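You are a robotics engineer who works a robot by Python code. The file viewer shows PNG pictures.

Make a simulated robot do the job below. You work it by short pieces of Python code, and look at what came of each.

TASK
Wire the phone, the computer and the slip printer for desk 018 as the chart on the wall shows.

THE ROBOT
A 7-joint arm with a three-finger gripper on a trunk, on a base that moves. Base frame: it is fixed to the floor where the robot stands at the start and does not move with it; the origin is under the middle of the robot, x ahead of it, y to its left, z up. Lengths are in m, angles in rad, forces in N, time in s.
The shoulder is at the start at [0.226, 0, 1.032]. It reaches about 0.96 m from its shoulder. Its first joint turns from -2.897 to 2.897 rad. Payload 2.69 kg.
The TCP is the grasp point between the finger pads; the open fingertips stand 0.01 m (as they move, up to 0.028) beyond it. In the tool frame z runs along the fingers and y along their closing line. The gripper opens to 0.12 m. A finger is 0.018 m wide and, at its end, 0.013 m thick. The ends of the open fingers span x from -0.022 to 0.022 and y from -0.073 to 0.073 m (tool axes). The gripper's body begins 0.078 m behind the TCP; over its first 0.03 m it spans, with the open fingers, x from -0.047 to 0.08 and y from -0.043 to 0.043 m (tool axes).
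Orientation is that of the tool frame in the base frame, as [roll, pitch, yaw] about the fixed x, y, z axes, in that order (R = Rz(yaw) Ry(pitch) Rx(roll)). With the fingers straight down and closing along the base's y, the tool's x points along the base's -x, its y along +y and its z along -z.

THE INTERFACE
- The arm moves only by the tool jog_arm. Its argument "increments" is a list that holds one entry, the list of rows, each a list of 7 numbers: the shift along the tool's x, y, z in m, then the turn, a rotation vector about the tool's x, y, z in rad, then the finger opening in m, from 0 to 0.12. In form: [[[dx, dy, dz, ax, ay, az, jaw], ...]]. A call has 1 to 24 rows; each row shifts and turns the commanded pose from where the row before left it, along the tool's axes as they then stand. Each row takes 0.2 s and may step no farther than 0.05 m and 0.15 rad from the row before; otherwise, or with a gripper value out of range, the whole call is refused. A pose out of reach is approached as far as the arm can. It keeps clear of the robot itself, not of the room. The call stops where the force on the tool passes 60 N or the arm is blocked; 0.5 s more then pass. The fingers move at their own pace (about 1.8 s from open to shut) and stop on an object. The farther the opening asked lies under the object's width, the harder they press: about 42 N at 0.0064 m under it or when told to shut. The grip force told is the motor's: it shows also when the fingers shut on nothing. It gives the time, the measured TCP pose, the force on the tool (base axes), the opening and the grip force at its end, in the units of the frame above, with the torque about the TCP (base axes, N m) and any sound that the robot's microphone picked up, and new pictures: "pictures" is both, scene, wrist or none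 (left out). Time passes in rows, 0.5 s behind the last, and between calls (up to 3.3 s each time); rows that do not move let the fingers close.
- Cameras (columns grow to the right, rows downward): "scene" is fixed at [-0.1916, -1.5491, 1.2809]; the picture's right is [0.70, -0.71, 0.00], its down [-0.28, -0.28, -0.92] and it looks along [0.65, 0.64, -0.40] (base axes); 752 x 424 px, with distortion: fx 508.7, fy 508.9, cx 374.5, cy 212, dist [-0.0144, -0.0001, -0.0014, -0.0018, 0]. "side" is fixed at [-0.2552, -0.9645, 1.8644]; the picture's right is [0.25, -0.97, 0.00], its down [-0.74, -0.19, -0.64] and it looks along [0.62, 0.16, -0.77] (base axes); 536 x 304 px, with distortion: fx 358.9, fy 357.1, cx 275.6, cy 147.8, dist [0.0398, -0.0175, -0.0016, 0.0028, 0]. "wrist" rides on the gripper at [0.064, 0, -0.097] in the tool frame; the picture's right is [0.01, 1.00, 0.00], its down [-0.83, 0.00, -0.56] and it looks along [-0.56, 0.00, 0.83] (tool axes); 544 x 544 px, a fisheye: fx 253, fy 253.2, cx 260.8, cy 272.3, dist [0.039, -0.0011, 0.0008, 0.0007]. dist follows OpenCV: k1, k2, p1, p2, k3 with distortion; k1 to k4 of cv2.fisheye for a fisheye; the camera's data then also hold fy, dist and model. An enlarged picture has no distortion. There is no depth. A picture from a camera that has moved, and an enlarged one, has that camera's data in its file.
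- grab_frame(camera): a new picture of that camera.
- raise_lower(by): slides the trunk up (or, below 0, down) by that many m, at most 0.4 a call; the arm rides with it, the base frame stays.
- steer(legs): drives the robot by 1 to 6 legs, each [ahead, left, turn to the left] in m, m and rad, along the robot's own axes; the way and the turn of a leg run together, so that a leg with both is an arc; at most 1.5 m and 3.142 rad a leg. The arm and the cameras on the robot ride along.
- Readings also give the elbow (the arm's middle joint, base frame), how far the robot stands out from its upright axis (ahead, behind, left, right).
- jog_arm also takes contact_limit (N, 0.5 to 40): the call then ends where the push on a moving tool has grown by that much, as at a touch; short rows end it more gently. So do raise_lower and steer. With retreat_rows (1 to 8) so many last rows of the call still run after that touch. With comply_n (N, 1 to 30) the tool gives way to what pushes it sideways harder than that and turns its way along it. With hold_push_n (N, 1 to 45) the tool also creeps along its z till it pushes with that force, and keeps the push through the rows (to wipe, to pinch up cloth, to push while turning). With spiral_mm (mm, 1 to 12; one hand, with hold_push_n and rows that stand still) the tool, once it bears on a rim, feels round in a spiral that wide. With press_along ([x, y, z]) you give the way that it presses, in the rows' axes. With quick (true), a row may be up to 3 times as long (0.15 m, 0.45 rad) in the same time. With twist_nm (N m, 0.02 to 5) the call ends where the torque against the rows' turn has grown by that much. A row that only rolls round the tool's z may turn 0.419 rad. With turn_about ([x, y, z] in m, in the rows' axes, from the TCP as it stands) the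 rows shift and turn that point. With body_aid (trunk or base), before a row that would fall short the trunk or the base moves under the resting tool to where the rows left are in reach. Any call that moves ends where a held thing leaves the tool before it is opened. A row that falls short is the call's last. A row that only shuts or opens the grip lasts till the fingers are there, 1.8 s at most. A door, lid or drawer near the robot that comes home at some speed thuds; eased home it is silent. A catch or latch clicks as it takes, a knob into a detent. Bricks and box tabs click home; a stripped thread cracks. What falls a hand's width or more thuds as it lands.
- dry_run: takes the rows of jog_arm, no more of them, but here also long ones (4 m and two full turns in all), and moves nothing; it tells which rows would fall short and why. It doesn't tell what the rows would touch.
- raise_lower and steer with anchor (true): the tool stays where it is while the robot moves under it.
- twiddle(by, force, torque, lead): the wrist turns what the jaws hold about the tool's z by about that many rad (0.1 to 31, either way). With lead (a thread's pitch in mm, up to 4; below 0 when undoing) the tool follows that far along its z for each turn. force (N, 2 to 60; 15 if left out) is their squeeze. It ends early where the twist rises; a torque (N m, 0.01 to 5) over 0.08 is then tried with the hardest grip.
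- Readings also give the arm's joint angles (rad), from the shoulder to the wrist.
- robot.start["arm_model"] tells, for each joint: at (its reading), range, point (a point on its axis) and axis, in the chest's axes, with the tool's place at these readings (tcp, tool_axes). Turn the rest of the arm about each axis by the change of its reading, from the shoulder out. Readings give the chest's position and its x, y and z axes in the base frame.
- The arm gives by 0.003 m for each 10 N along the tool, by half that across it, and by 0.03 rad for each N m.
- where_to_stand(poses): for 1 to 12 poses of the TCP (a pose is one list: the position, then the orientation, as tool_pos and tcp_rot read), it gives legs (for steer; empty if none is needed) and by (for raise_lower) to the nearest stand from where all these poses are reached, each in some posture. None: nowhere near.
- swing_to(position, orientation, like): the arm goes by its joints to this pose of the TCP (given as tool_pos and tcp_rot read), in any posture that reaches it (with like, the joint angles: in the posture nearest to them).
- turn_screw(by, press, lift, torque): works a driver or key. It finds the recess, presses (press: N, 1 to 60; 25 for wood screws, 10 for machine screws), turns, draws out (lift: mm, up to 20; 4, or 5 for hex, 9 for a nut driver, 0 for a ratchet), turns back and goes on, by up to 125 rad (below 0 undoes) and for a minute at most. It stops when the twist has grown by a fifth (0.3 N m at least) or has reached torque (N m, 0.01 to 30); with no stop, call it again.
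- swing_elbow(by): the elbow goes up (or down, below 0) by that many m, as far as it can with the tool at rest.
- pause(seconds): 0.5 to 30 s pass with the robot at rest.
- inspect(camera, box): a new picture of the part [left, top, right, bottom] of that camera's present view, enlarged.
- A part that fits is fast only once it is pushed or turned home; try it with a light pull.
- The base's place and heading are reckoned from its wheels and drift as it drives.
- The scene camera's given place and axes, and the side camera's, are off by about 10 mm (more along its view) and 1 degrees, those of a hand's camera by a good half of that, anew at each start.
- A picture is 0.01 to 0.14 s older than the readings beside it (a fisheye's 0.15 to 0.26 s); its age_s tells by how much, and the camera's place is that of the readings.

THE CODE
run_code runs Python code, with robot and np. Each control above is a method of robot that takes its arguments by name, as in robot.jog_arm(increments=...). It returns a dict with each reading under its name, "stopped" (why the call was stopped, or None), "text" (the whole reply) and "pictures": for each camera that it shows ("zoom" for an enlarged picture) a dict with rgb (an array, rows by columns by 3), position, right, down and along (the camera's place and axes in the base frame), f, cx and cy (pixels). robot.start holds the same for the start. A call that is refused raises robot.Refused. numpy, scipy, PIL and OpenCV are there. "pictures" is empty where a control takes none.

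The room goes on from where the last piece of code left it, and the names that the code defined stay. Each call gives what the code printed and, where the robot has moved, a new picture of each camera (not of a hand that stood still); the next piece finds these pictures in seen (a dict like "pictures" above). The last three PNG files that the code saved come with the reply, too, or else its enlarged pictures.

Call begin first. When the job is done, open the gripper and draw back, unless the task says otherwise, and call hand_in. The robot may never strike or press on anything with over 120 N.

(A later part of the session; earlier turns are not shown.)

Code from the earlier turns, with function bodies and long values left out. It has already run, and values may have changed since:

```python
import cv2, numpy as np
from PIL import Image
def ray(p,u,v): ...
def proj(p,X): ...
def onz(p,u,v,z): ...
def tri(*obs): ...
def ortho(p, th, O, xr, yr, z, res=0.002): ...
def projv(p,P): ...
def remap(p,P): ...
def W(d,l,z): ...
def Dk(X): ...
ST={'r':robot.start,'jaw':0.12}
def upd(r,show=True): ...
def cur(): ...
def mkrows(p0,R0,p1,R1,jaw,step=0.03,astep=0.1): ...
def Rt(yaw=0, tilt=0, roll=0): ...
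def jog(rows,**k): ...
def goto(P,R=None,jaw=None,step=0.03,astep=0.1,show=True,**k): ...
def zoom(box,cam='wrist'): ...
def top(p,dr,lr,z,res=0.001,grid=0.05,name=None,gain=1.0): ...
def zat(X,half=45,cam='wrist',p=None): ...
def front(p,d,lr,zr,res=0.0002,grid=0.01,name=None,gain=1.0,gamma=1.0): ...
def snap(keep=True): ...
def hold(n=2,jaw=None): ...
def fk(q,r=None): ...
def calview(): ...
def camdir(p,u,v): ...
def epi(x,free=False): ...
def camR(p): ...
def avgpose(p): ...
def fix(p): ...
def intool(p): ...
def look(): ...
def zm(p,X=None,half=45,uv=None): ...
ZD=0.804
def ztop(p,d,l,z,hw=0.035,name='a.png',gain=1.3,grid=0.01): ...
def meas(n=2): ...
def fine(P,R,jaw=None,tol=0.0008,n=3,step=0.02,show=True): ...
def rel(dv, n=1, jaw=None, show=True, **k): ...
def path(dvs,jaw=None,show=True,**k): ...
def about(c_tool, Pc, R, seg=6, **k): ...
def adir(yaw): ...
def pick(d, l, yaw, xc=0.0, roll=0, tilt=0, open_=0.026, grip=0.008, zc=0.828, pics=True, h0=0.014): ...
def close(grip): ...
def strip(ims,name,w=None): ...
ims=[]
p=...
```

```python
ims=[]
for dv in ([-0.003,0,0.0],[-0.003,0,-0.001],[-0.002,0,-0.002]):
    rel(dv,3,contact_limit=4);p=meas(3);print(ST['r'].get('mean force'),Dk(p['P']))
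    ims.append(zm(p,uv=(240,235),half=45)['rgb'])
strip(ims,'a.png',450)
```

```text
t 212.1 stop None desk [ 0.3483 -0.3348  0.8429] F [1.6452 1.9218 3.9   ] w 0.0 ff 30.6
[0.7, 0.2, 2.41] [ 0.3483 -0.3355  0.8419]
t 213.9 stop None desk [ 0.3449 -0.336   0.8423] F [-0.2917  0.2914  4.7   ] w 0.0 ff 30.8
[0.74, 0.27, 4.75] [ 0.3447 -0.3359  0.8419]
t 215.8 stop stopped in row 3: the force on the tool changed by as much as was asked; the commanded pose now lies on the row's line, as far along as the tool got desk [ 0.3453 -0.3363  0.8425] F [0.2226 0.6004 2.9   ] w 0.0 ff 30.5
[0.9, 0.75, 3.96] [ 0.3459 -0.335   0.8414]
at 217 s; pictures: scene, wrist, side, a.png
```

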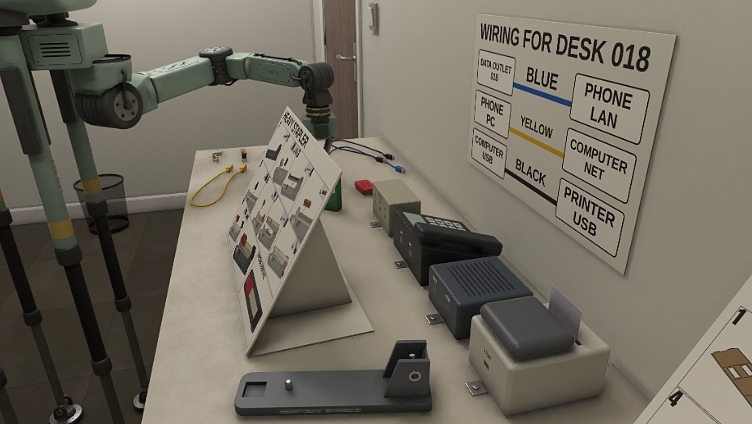

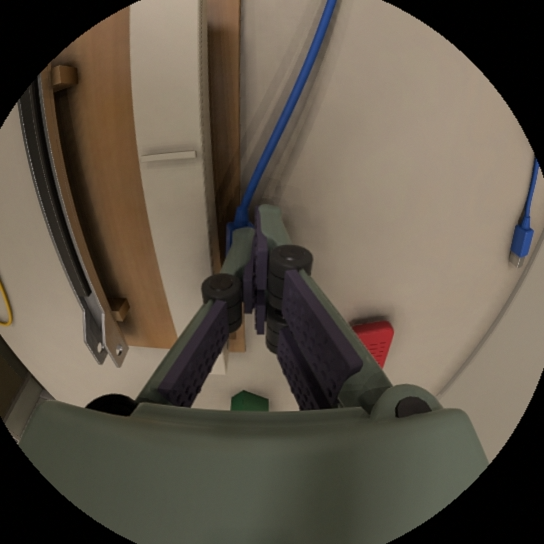

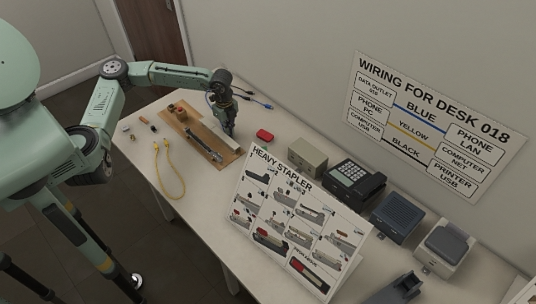

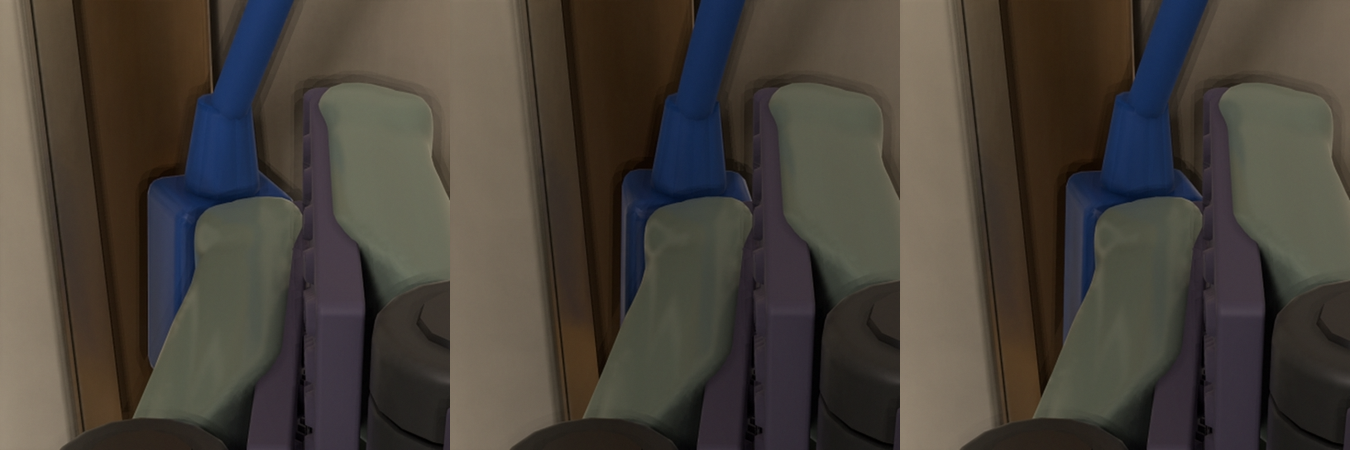

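```python
ims=[]
rel([0.012,0,0],8,hold_push_n=3);p=meas(3);print(ST['r'].get('mean force'),Dk(p['P']))
ims.append(zm(p,uv=(250,235),half=45)['rgb'])
rel([0.012,0,0],8,hold_push_n=3);p=meas(3);print(ST['r'].get('mean force'),Dk(p['P']))
ims.append(zm(p,uv=(250,235),half=45)['rgb'])
rel([0,0,0.004],4);p=meas(3);print(ST['r'].get('mean force'),Dk(p['P']))
ims.append(zm(p,uv=(250,235),half=45)['rgb'])
strip(ims,'a.png',450)
rel([0,0,0.02],8);p=meas(6);print(ST['r'].get('mean force'),Dk(p['P']))
Image.fromarray(zm(p,uv=(250,220),half=50)['rgb']).save('b.png')
```

```text
t 218.5 stop None desk [ 0.3587 -0.3349  0.8376] F [0.5139 0.8921 0.4   ] w 0.0 ff 31.2
[-0.19, -0.33, 0.17] [ 0.3579 -0.3355  0.838 ]
t 221.4 stop None desk [ 0.3694 -0.3363  0.8287] F [ 1.1323 -0.7196 -0.2   ] w 0.0 ff 30.9
[-0.34, -0.25, -0.1] [ 0.3693 -0.3362  0.8284]
t 223.1 stop None desk [ 0.3708 -0.3359  0.8324] F [-0.4974  0.0511  0.1   ] w 0.0 ff 30.6
[-0.11, -0.08, 0.25] [ 0.3697 -0.3365  0.8324]
t 225.7 stop None desk [ 0.3706 -0.3365  0.8528] F [ 0.4462 -0.5485  0.7   ] w 0.0 ff 30.7
[-0.07, 0.24, -0.02] [ 0.3697 -0.3366  0.8524]
at 227 s; pictures: scene, wrist, side, a.png, b.png
```

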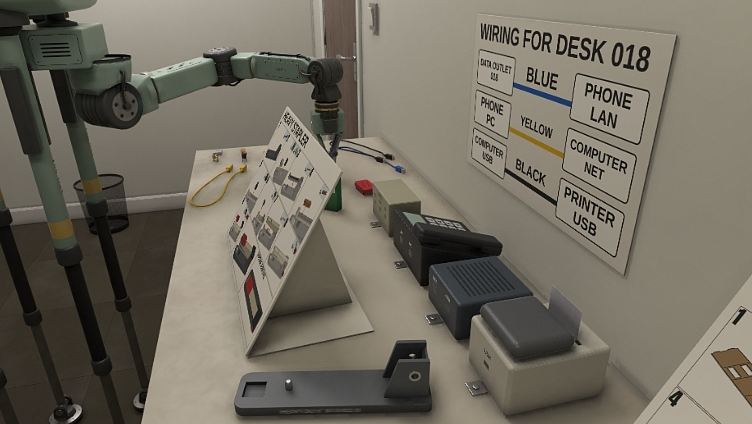

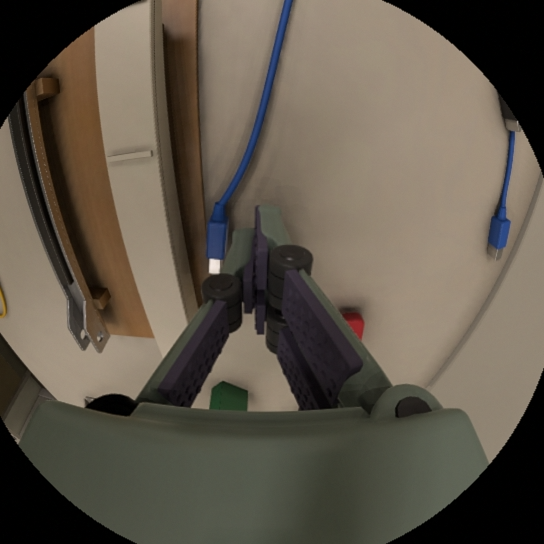

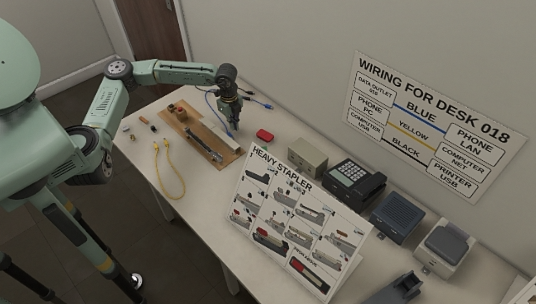

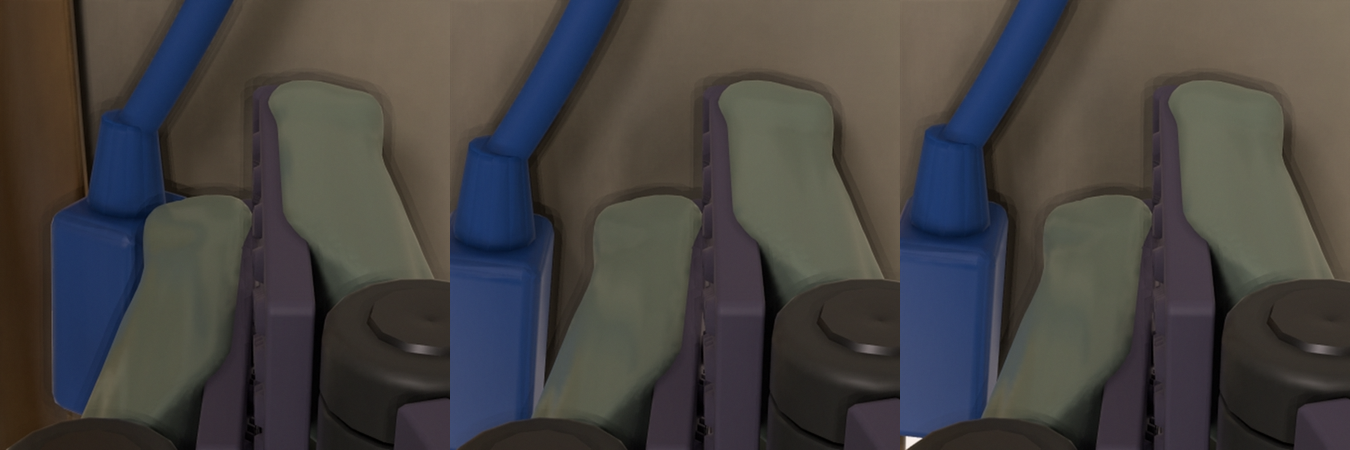

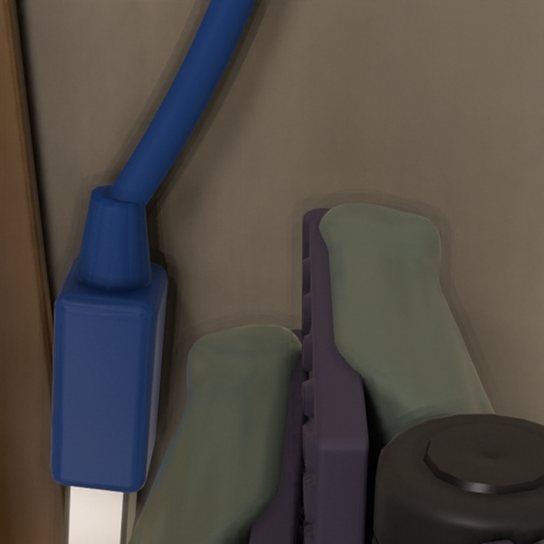

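```python
p=fine(W(0.370,-0.335,0.832),Rt(yaw=-91),step=0.005)
r=rel([-0.012,0,0],12,contact_limit=2.5);p=meas(3);print(ST['r'].get('mean force'),Dk(p['P']))
ims=[]
for dv in ([-0.003,0,0.004],[-0.003,0,0.003],[-0.003,0,0.0015],[-0.003,0,0.001],[-0.003,0,0.0],[-0.002,0,-0.0005]):
    rel(dv,3,contact_limit=5,show=False);p=meas(3);print(ST['r'].get('mean force'),Dk(p['P']))
ims.append(zm(p,uv=(245,235),half=45)['rgb'])
rel([0,0,0.003],3);p=meas(3);print(ST['r'].get('mean force'),Dk(p['P']))
ims.append(zm(p,uv=(245,235),half=45)['rgb'])
rel([0,0,0.015],8);p=meas(6);print(ST['r'].get('mean force'),Dk(p['P']))
ims.append(zm(p,uv=(245,235),half=45)['rgb'])
strip(ims,'a.png',450)
```

```text
fine [ 0.3715 -0.3353  0.8311] err [-1.4531  0.2549  0.8927] [-0.0115  0.2641  0.0975] F [-0.0427 -0.2007 -0.55  ] w 0.0
t 233.6 stop None desk [ 0.3606 -0.3348  0.8327] F [ 0.7034 -0.394   0.8   ] w 0.0 ff 30.3
[0.67, -0.63, 0.64] [ 0.3598 -0.3345  0.8324]
[0.79, -1.37, 1.94] [ 0.3555 -0.3346  0.8367]
[0.27, -0.12, 0.02] [ 0.3532 -0.3353  0.8385]
[0.81, 0.75, 1.38] [ 0.3497 -0.3348  0.8404]
[-0.04, -0.06, 0.65] [ 0.3468 -0.3338  0.841 ]
[-0.1, -0.45, 2.65] [ 0.3449 -0.3344  0.8415]
[-0.59, -1.4, 2.55] [ 0.3422 -0.335   0.8413]
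t 245.7 stop None desk [ 0.3422 -0.333   0.8436] F [-0.103   0.1714  0.    ] w 0.0 ff 30.4
[-0.25, 0.51, 0.24] [ 0.342  -0.3336  0.8432]
t 248.4 stop None desk [ 0.3432 -0.3347  0.8573] F [-0.0346  0.4459  0.6   ] w 0.0 ff 30.5
[0.05, -0.08, -0.11] [ 0.342  -0.3347  0.8574]
at 250 s; pictures: scene, wrist, side, a.png
```

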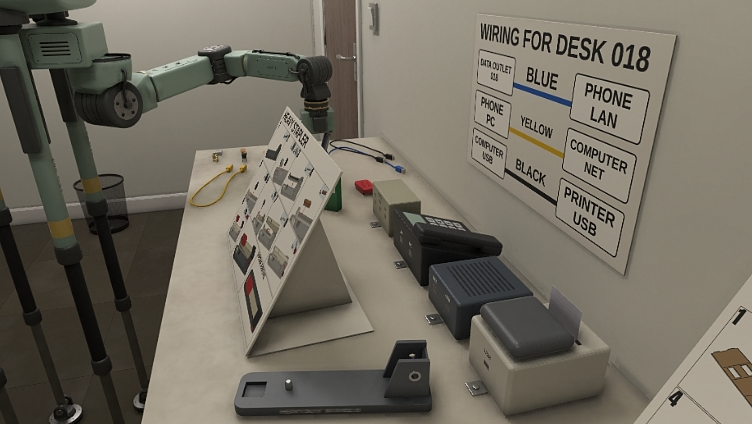

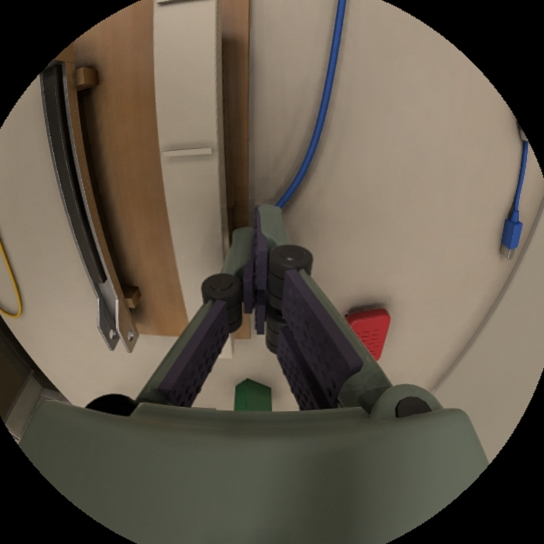

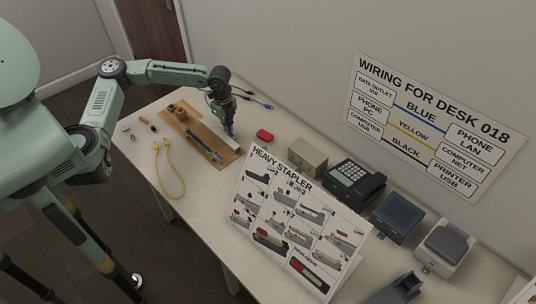

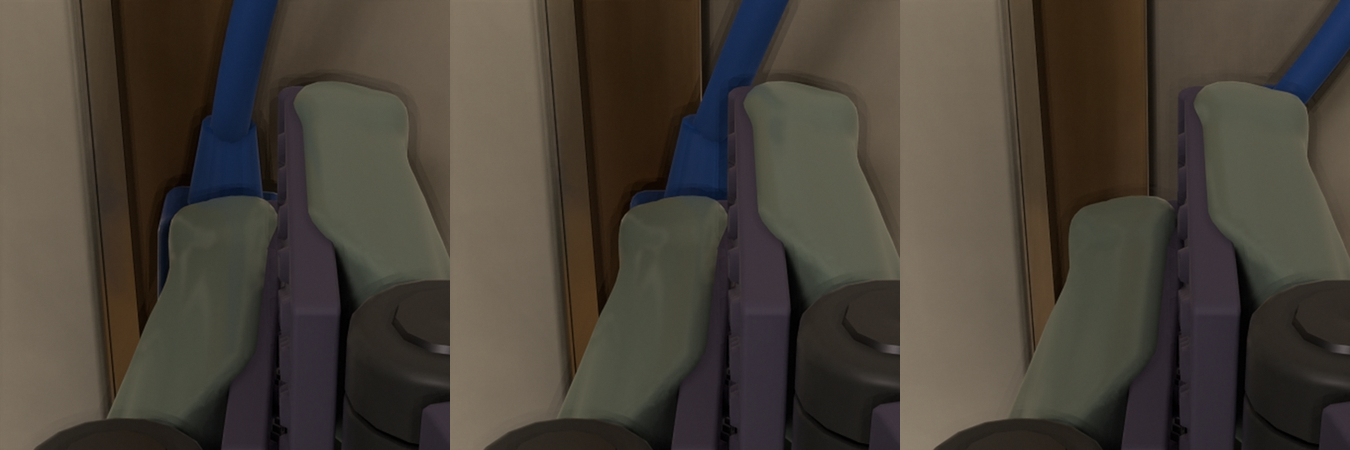

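```python
goto(W(0.36,-0.36,0.92),Rt(yaw=-90),jaw=0.05,step=0.01);p=meas(8)
zz=ztop(p,0.36,-0.335,ZD+0.016,hw=0.04,name='a.png')
```

```text
t 251.7 stop None desk [ 0.3609 -0.3601  0.9216] F [ 0.3256  0.429  -0.4   ] w 0.0495 ff 0.1
   err mm [ 0.9409 -0.1417  1.6   ] deg [0.1141 0.149  0.4159] elbow [ 0.1241 -0.0909  1.1103] q [-0.819, 1.763, 1.431, 1.724, -1.785, -1.679, 0.616]
at 254 s; pictures: scene, wrist, side, a.png
```

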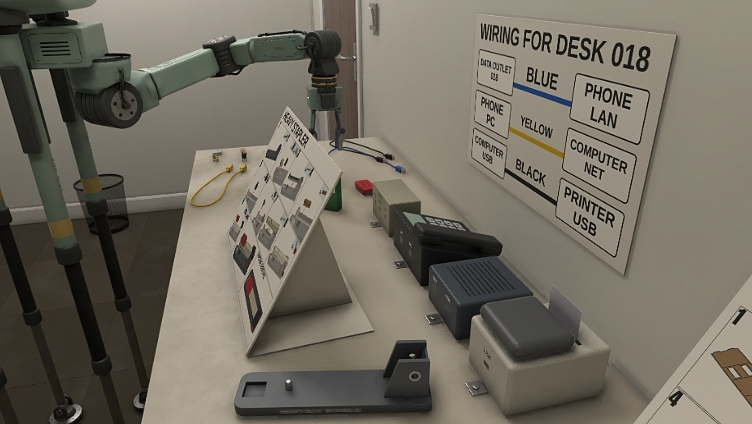

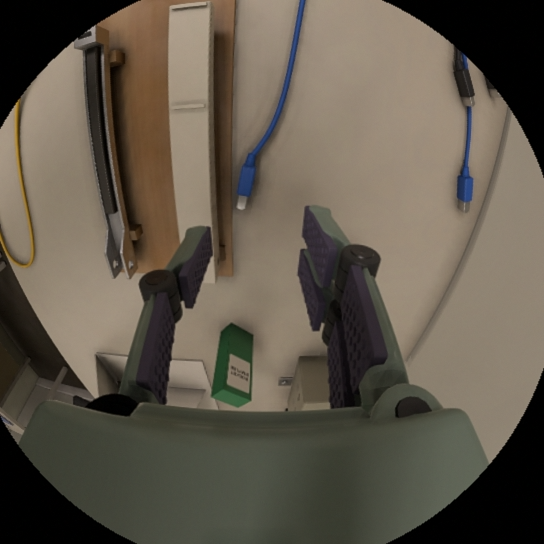

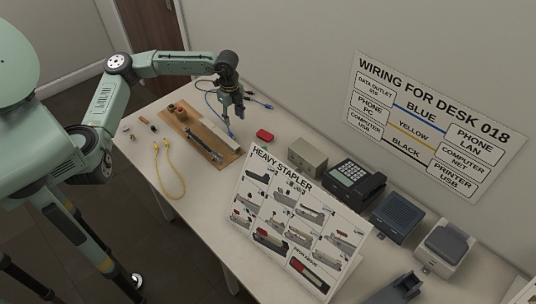

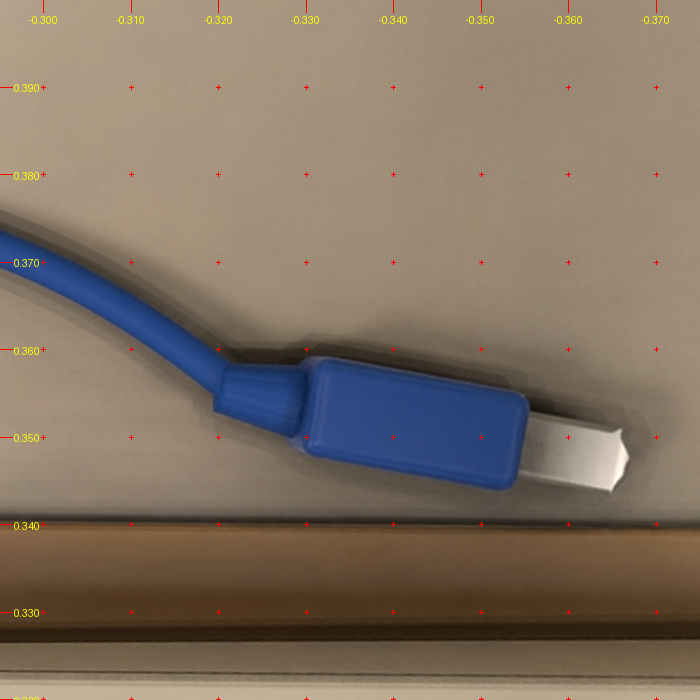

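```python
goto(W(0.33,-0.36,1.10),Rt(yaw=-40,tilt=5),jaw=0.10)
r=upd(robot.steer(legs=[[0.05,-0.13,0.02]]));print(r['robot x, y, heading'],Dk([*r['robot x, y, heading'][:2],0]),r['stands out'])
goto(W(0.42,-0.50,1.02),Rt(yaw=-45,tilt=0));p1=meas(3)
z1=zm(p1,W(0.45,-0.66,0.84),half=75)
top(p1,(0.25,0.65),(-0.95,-0.25),ZD,res=0.0007,name='a.png')
goto(W(0.40,-0.62,1.10),Rt(yaw=-10,tilt=0));p2=meas(3)
z2=zm(p2,W(0.45,-0.70,0.84),half=75)
Image.fromarray(z1['rgb']).save('b.png');Image.fromarray(z2['rgb']).save('c.png')
```

```text
t 256.9 stop None desk [ 0.3295 -0.3607  1.1007] F [ 0.4977 -0.6342 -0.4   ] w 0.0996 ff 0.1
   err mm [-0.4602 -0.6932  0.7   ] deg [-0.0688 -0.222  -0.4737] elbow [ 0.0799 -0.0962  1.2097] q [-0.894, 2.058, 1.206, 1.606, -2.077, -1.782, -0.195]
t 258.9 stop None desk [ 0.3781 -0.4756  1.1012] F [-0.3771 -0.3432  0.    ] w 0.0996 ff 0.0
[-0.0043, -0.2908, -0.54] [-0.3247 -0.4445  0.    ] [0.76, 0.306, 0.306, 0.306]
t 260.1 stop None desk [ 0.421  -0.5014  1.0197] F [0.1541 0.3259 0.4   ] w 0.0996 ff 0.0
   err mm [ 0.969  -1.4015 -0.3   ] deg [-0.0645  0.3886 -0.0075] elbow [ 0.1723 -0.2494  1.1741] q [-0.717, 1.957, 1.386, 1.529, -1.962, -1.763, -0.099]
t 262.6 stop None desk [ 0.3989 -0.6196  1.1006] F [0.4282 0.8406 0.5   ] w 0.0996 ff 0.1
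   err mm [-1.131   0.4392  0.6   ] deg [ 0.0998  0.0405 -0.0578] elbow [ 0.1993 -0.3447  1.2089] q [-0.426, 2.075, 1.349, 1.337, -2.03, -1.878, -0.862]
at 263 s; pictures: scene, wrist, side, a.png, b.png, c.png
```

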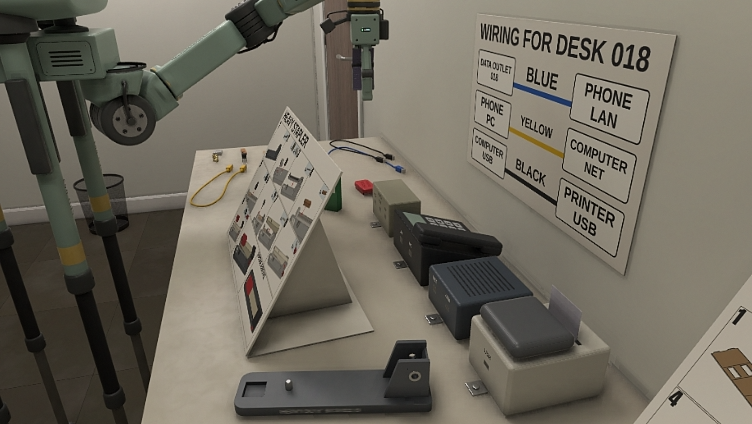

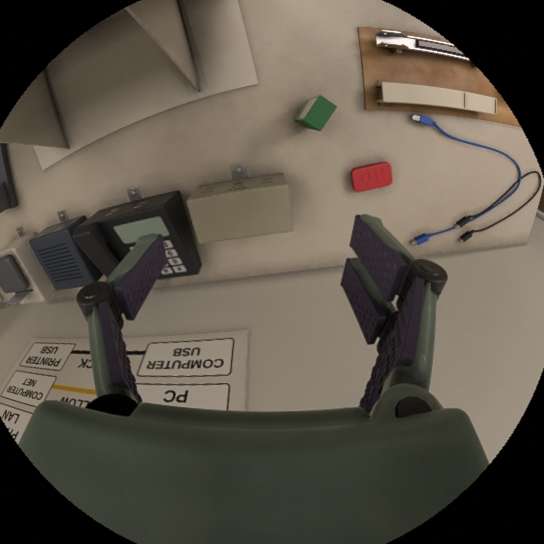

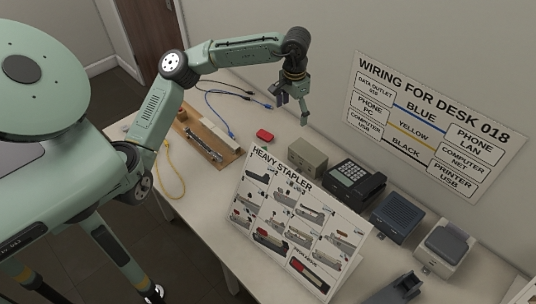

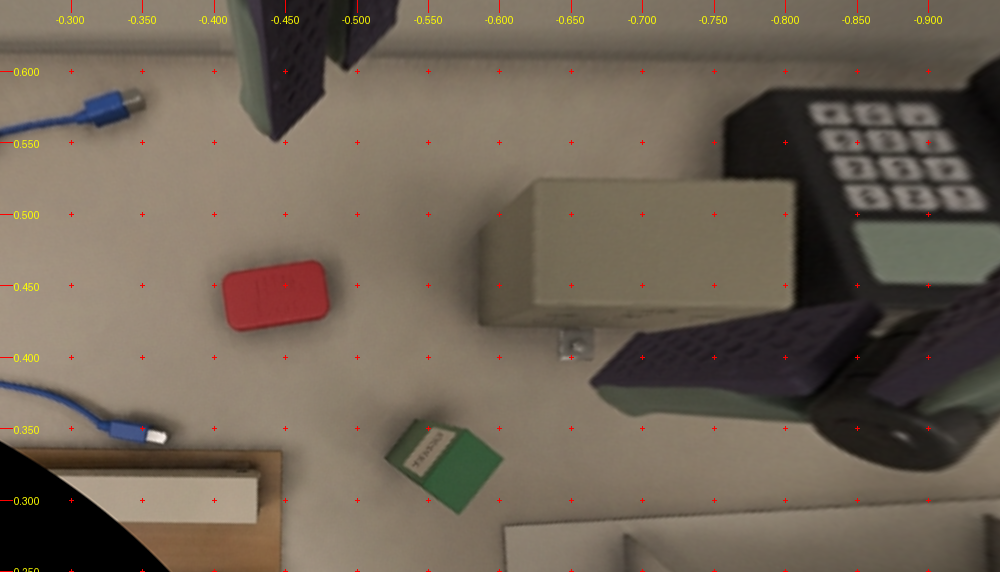

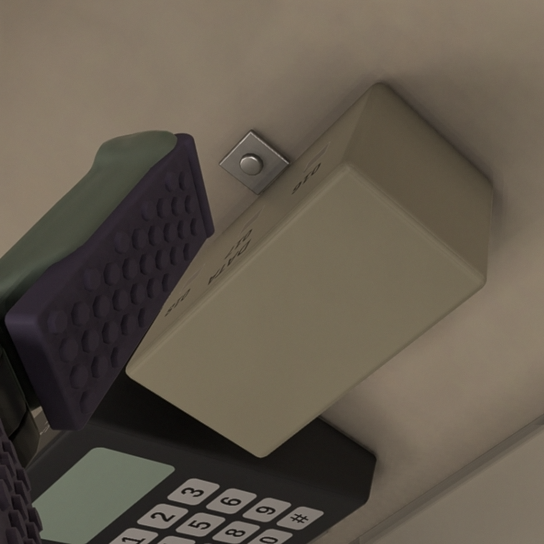

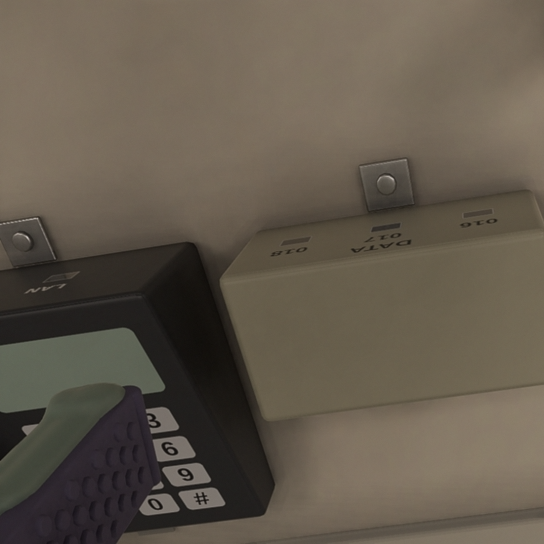

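```python
for n_,a,b in [('FRtop',(127,372),(222,280)),('BRtop',(262,457),(266,420)),('screw',(250,163),(386,183)),('018',(190,278),(296,241)),('016',(318,156),(478,213)),('phoneBL',(377,457),(274,487))]:
    X,e=tri((z1,*a),(z2,*b));print(n_,Dk(X),e)
goto(W(0.50,-0.42,1.0),Rt(yaw=-70,roll=8),jaw=0.06)
goto(W(0.565,-0.345,0.90),Rt(yaw=-75,roll=12));p=meas(3)
zz=ztop(p,0.572,-0.325,ZD+0.016,hw=0.035,name='a.png')
```

```text
FRtop [ 0.4219 -0.7192  0.8804] [0.0005, 0.0005]
BRtop [ 0.4883 -0.7201  0.8804] [0.0005, 0.0005]
screw [ 0.4083 -0.6517  0.8085] [0.0004, 0.0004]
018 [ 0.4195 -0.6931  0.8436] [0.0002, 0.0002]
016 [ 0.4212 -0.6099  0.8407] [0.0005, 0.0005]
phoneBL [ 0.5685 -0.7551  0.8056] [0.0003, 0.0003]
t 265.9 stop None desk [ 0.4995 -0.4204  0.9982] F [ 0.0342  0.1372 -0.3   ] w 0.0595 ff 0.1
   err mm [-0.5359 -0.4045 -1.8   ] deg [ 0.0826  0.2759 -0.0461] elbow [ 0.1824 -0.2383  1.1338] q [-0.733, 1.826, 1.349, 1.375, -1.665, -1.763, 0.555]
t 267.5 stop None desk [ 0.567  -0.344   0.9019] F [-0.0688  0.3087 -0.4   ] w 0.0595 ff 0.0
   err mm [1.9691 0.9723 1.9   ] deg [-0.0333 -0.315   0.3702] elbow [ 0.1826 -0.2214  1.0796] q [-0.754, 1.688, 1.466, 1.227, -1.503, -1.55, 0.827]
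at 268 s; pictures: scene, wrist, side, a.png
```

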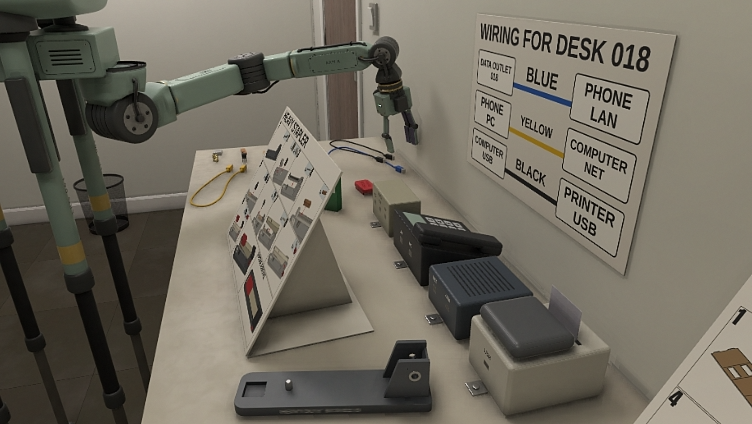

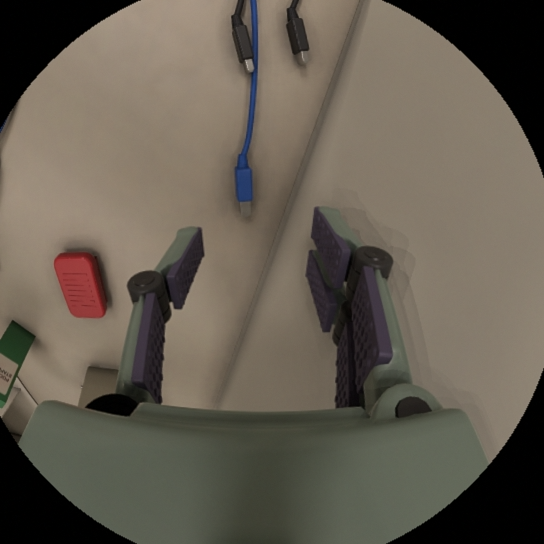

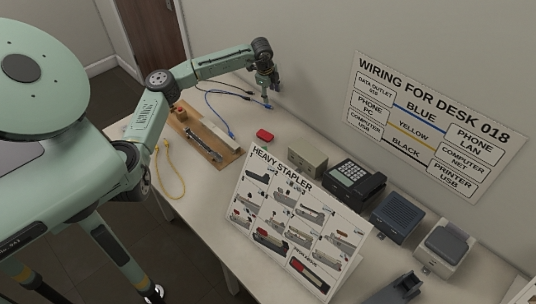

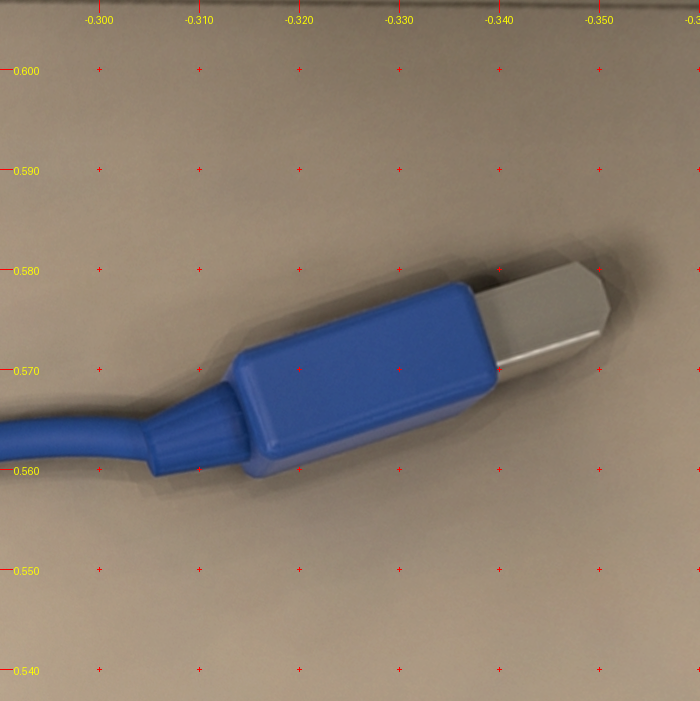

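```python
R=Rt(yaw=-76,roll=15);c=np.array([0,0,0.02])
hold(6,0.026)
fine(W(0.567,-0.327,0.85)-R@c,R,n=2)
fine(W(0.567,-0.327,0.8155)-R@c,R,n=2,step=0.006)
rel([-0.055,-0.005,0],14)
rel([0.004,0,0.03],6)
goto(W(0.525,-0.35,0.89),Rt(yaw=-85),jaw=0.04);p=meas(3)
zz=ztop(p,0.522,-0.33,ZD+0.016,hw=0.03,name='a.png')
```

```text
fine [ 0.5621 -0.3282  0.8691] err [-0.0908 -0.0764  0.19  ] [-0.1418  0.0439 -0.1871] F [ 0.1493 -0.1903 -0.01  ] w 0.0256
fine [ 0.5615 -0.3278  0.8349] err [ 0.4367 -0.4638 -0.0396] [-0.1821  0.0262  0.2902] F [-0.0207  0.2092 -0.41  ] w 0.0256
t 278.6 stop None desk [ 0.5058 -0.3341  0.8354] F [-1.1147 -0.0865  0.2   ] w 0.0256 ff 0.2
t 280.1 stop None desk [ 0.5111 -0.3344  0.8658] F [ 0.0515 -0.0857  0.4   ] w 0.0256 ff 0.1
t 281.4 stop None desk [ 0.5244 -0.3492  0.889 ] F [-0.103   0.1714 -0.4   ] w 0.0396 ff 0.0
   err mm [-0.645   0.7832 -1.    ] deg [-0.3553  0.1184 -0.1157] elbow [ 0.193  -0.2289  1.0703] q [-0.74, 1.676, 1.454, 1.176, -1.63, -1.717, 1.042]
at 282 s; pictures: scene, wrist, side, a.png
```

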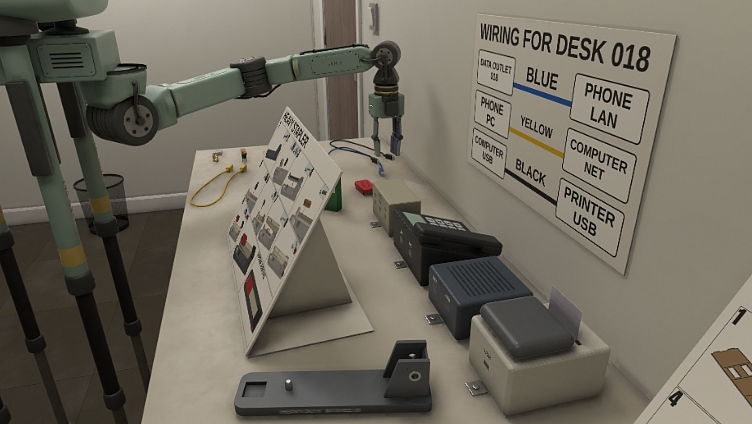

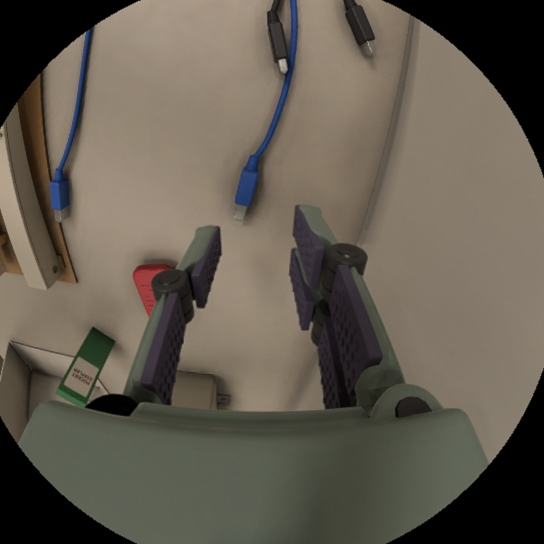

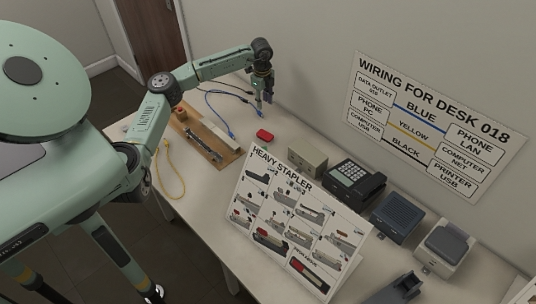

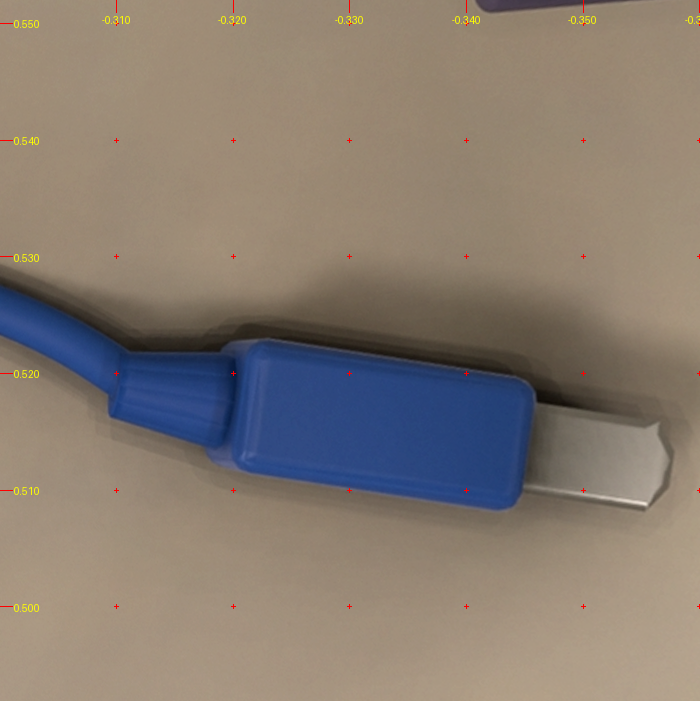

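```python
def held(): return ST['r']['finger_force']>8 and ST['r']['width']>0.0045
r=pick(0.5157,-0.3332,-98.3,xc=0.0,pics=False)
close(0.007)
rel([0,0,0.02],8)
CP=np.array([0,0,0.018])
if held(): about(CP,W(0.50,-0.29,0.93),Rt(yaw=-85,tilt=20),step=0.01,astep=0.05)
if held(): about(CP,W(0.49,-0.25,1.05),Rt(yaw=-60,tilt=40),step=0.012,astep=0.05)
hold(4)
zat(W(0.46,-0.2,0.92),75,'side');zat(W(0.46,-0.2,0.95),70,'scene')
```

```text
fine [ 0.5151 -0.333   0.8425] err [ 0.6141 -0.2331 -0.524 ] [-0.1719  0.0417  0.0834] F [-0.2234  0.6824  0.08  ] w 0.0259
t 291.1 stop stopped in row 12: the force on the tool changed by as much as was asked; the commanded pose now lies on the row's line, as far along as the tool got desk [ 0.5151 -0.3313  0.829 ] F [-0.0857 -0.0515 -0.7   ] w 0.0259 ff 0.2
t 293.2 stop None desk [ 0.5152 -0.3313  0.829 ] F [-0.0169 -0.3602 -0.3   ] w 0.0119 ff 25.4
t 295.2 stop None desk [ 0.5155 -0.331   0.8482] F [-0.2056 -0.2402 -0.2   ] w 0.0119 ff 25.5
t 297.8 stop None desk [ 0.4992 -0.2851  0.9475] F [-0.4462  0.5485 -0.4   ] w 0.0119 ff 24.7
   elbow [ 0.1433 -0.1772  1.0682] wrist [ 0.4927 -0.2039  1.1693] q [-0.918, 1.651, 1.285, 1.093, -1.857, -1.754, 1.225]
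t 300.7 stop None desk [ 0.4843 -0.2387  1.0628] F [0.1714 0.103  0.4   ] w 0.0119 ff 25.2
   elbow [ 0.088  -0.1361  1.0765] wrist [ 0.4069 -0.1078  1.2444] q [-1.108, 1.648, 1.054, 1.148, -2.007, -1.644, 0.857]
at 302 s; pictures: scene, wrist, side, 516_zoom.png, 518_zoom.png
```

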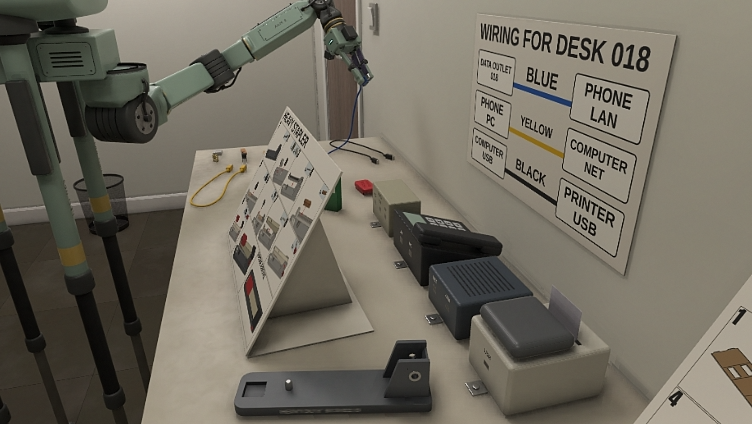

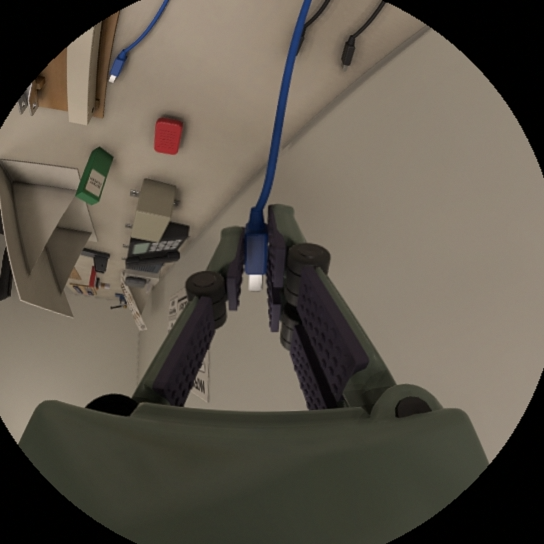

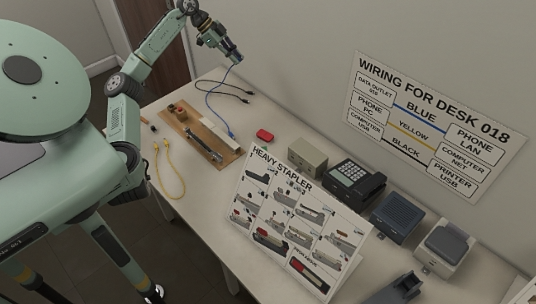

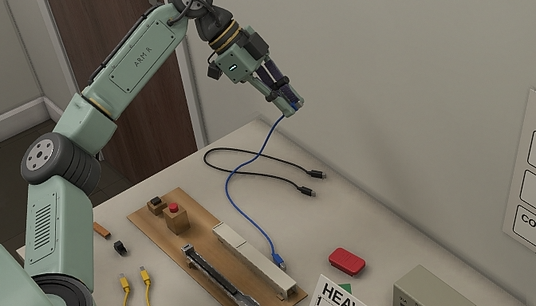

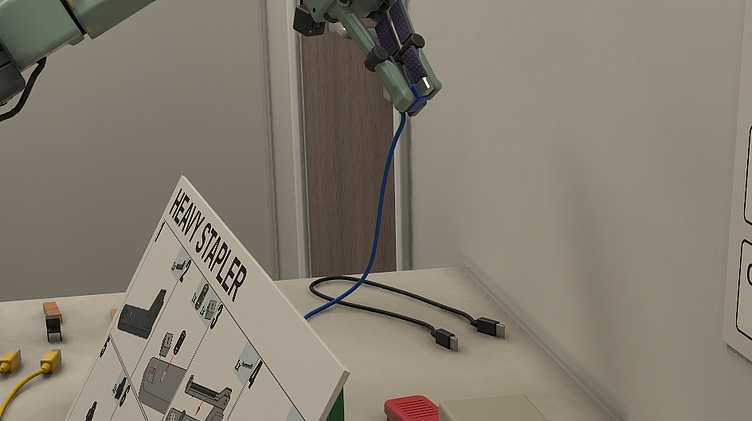

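```python
about(CP,W(0.48,-0.25,1.17),Rt(yaw=-35,tilt=60),step=0.012,astep=0.05)
ims=[zat(W(0.46,-0.25,0.98),100,'scene')['rgb']]
if held(): about(CP,W(0.47,-0.28,1.30),Rt(yaw=-15,tilt=78),step=0.012,astep=0.05)
ims.append(zat(W(0.46,-0.25,0.98),100,'scene')['rgb'])
if held(): about(CP,W(0.47,-0.30,1.40),Rt(yaw=-10,tilt=85),step=0.01,astep=0.05)
hold(10)
ims.append(zat(W(0.46,-0.25,0.98),100,'scene')['rgb'])
strip([i[:,200:550] for i in ims],'a.png')
Image.fromarray(zat(W(0.46,-0.3,1.05),110,'side')['rgb']).save('b.png')
```

```text
t 304.4 stop None desk [ 0.4678 -0.2419  1.1807] F [ 0.0865 -1.1147 -0.3   ] w 0.0119 ff 25.2
   elbow [ 0.0148 -0.1021  1.0764] wrist [ 0.3011 -0.1233  1.2982] q [-1.326, 1.651, 0.918, 1.485, -1.986, -1.243, 0.339]
t 307.0 stop None desk [ 0.4523 -0.2768  1.3037] F [-0.1545  0.2572 -0.7   ] w 0.0119 ff 25.9
   elbow [-0.0366 -0.1031  1.1359] wrist [ 0.2293 -0.2154  1.353 ] q [-1.468, 1.808, 0.874, 1.758, -1.679, -0.852, -0.267]
t 309.9 stop None desk [ 0.4517 -0.2945  1.4007] F [ 0.7891 -0.3425 -0.4   ] w 0.0119 ff 25.1
   elbow [-0.0197 -0.1258  1.1819] wrist [ 0.2216 -0.2528  1.4211] q [-1.405, 1.944, 0.796, 1.655, -1.553, -0.85, -0.447]
at 312 s; pictures: scene, wrist, side, a.png, b.png
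```

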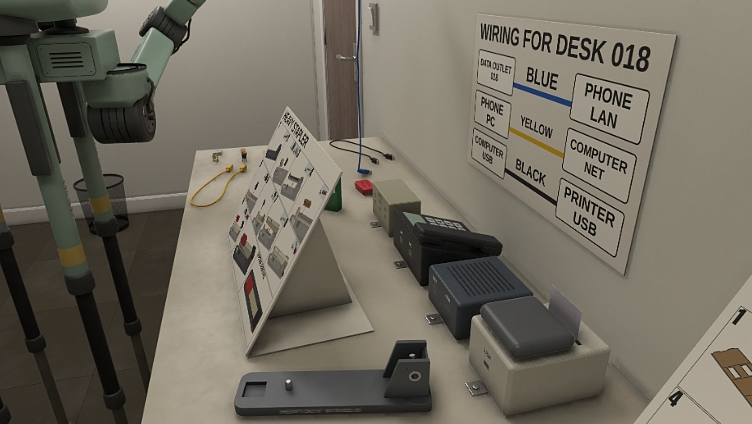

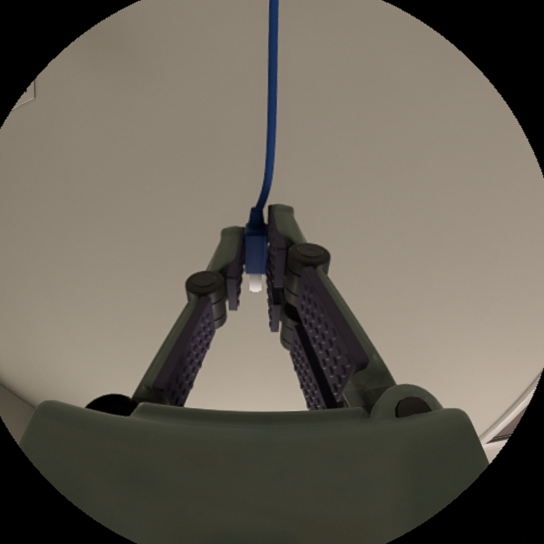

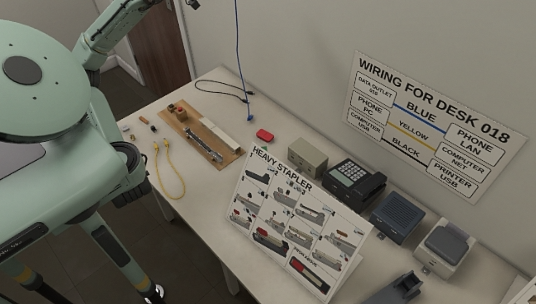

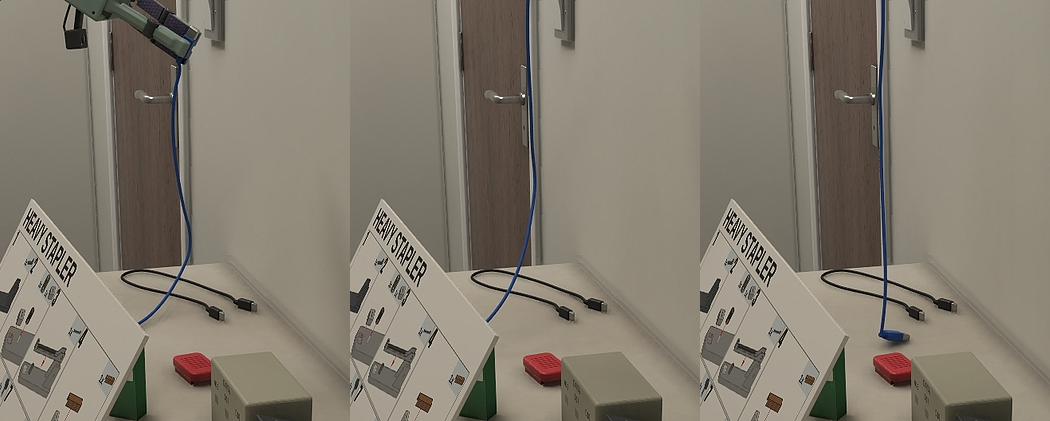

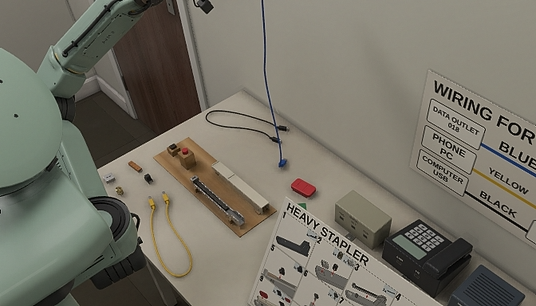

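```python
def both(X,half=30):
    return [zat(X,36,'scene')['rgb'][:,176:576],cv2.resize(zat(X,26,'side')['rgb'][:,116:420],(421,421),interpolation=cv2.INTER_CUBIC)]
ims=both(W(0.45,-0.31,0.85))
rel([0,0,0.05],10);hold(10)
ims2=both(W(0.45,-0.31,0.88))
strip(ims,'a.png');strip(ims2,'b.png')
```

```text
t 314.6 stop None desk [ 0.4534 -0.2956  1.4498] F [-0.0346  0.4459 -0.5   ] w 0.0119 ff 25.5
at 319 s; pictures: scene, wrist, side, a.png, b.png
```

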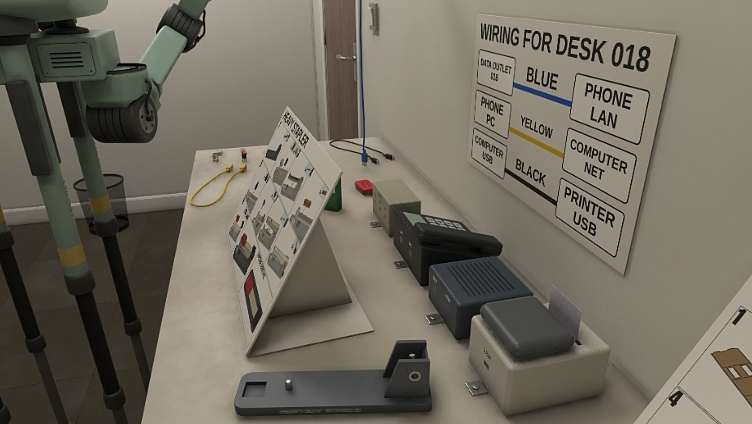

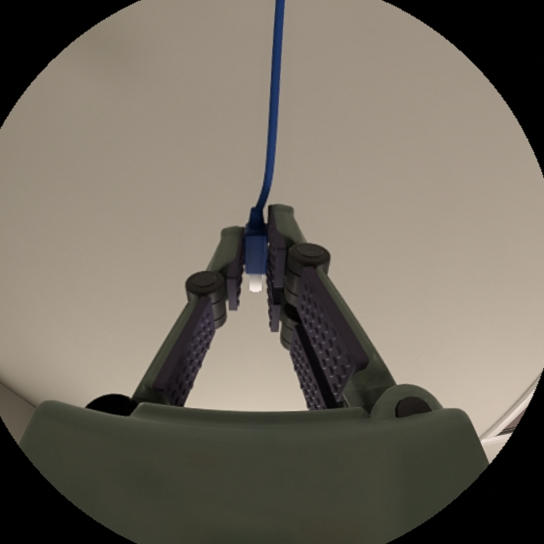

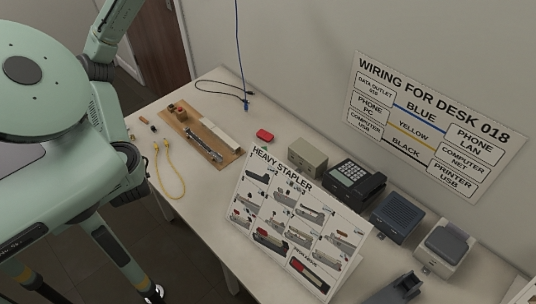

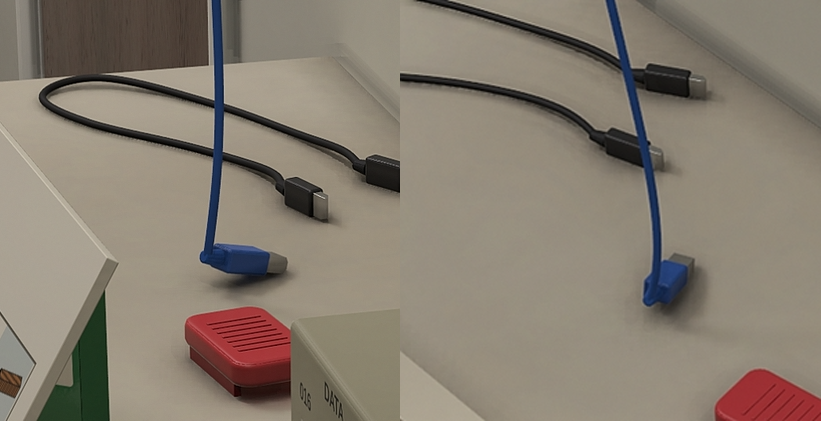

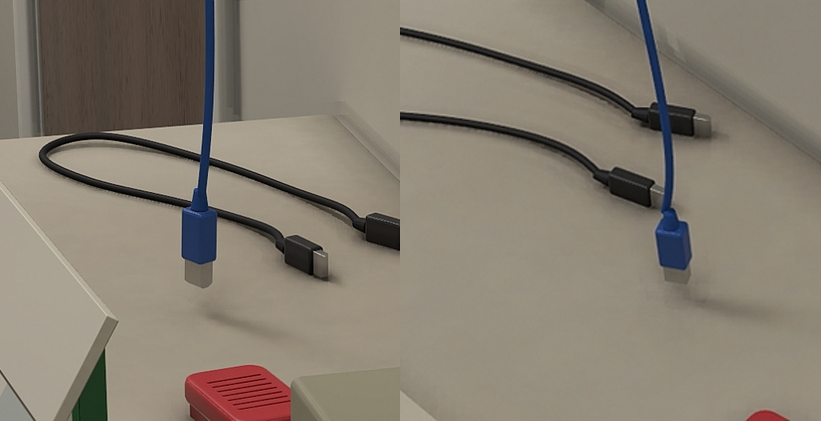

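```python
about(CP,W(0.43,-0.31,1.55),Rt(yaw=0,tilt=90),step=0.008,astep=0.03)
about(CP,W(0.385,-0.40,1.55),Rt(yaw=0,tilt=90),step=0.008,astep=0.03)
hold(8)
Image.fromarray(zat(W(0.39,-0.40,0.95),60,'scene')['rgb']).save('a.png')
```

```text
t 322.7 stop None desk [ 0.4105 -0.3115  1.5506] F [-0.429   0.3256 -0.1   ] w 0.0119 ff 25.6
   elbow [ 0.0693 -0.189   1.2244] wrist [ 0.1751 -0.3113  1.549 ] q [-1.037, 2.059, 0.459, 1.368, -1.134, -1.311, -0.459]
t 326.0 stop None desk [ 0.3671 -0.3974  1.5476] F [ 0.55   -1.8861  0.6   ] w 0.0119 ff 24.9
   elbow [ 0.1002 -0.2231  1.2341] wrist [ 0.1329 -0.3993  1.5502] q [-0.881, 2.091, 0.393, 1.515, -0.988, -1.541, -0.597]
at 328 s; pictures: scene, wrist, side, a.png
```

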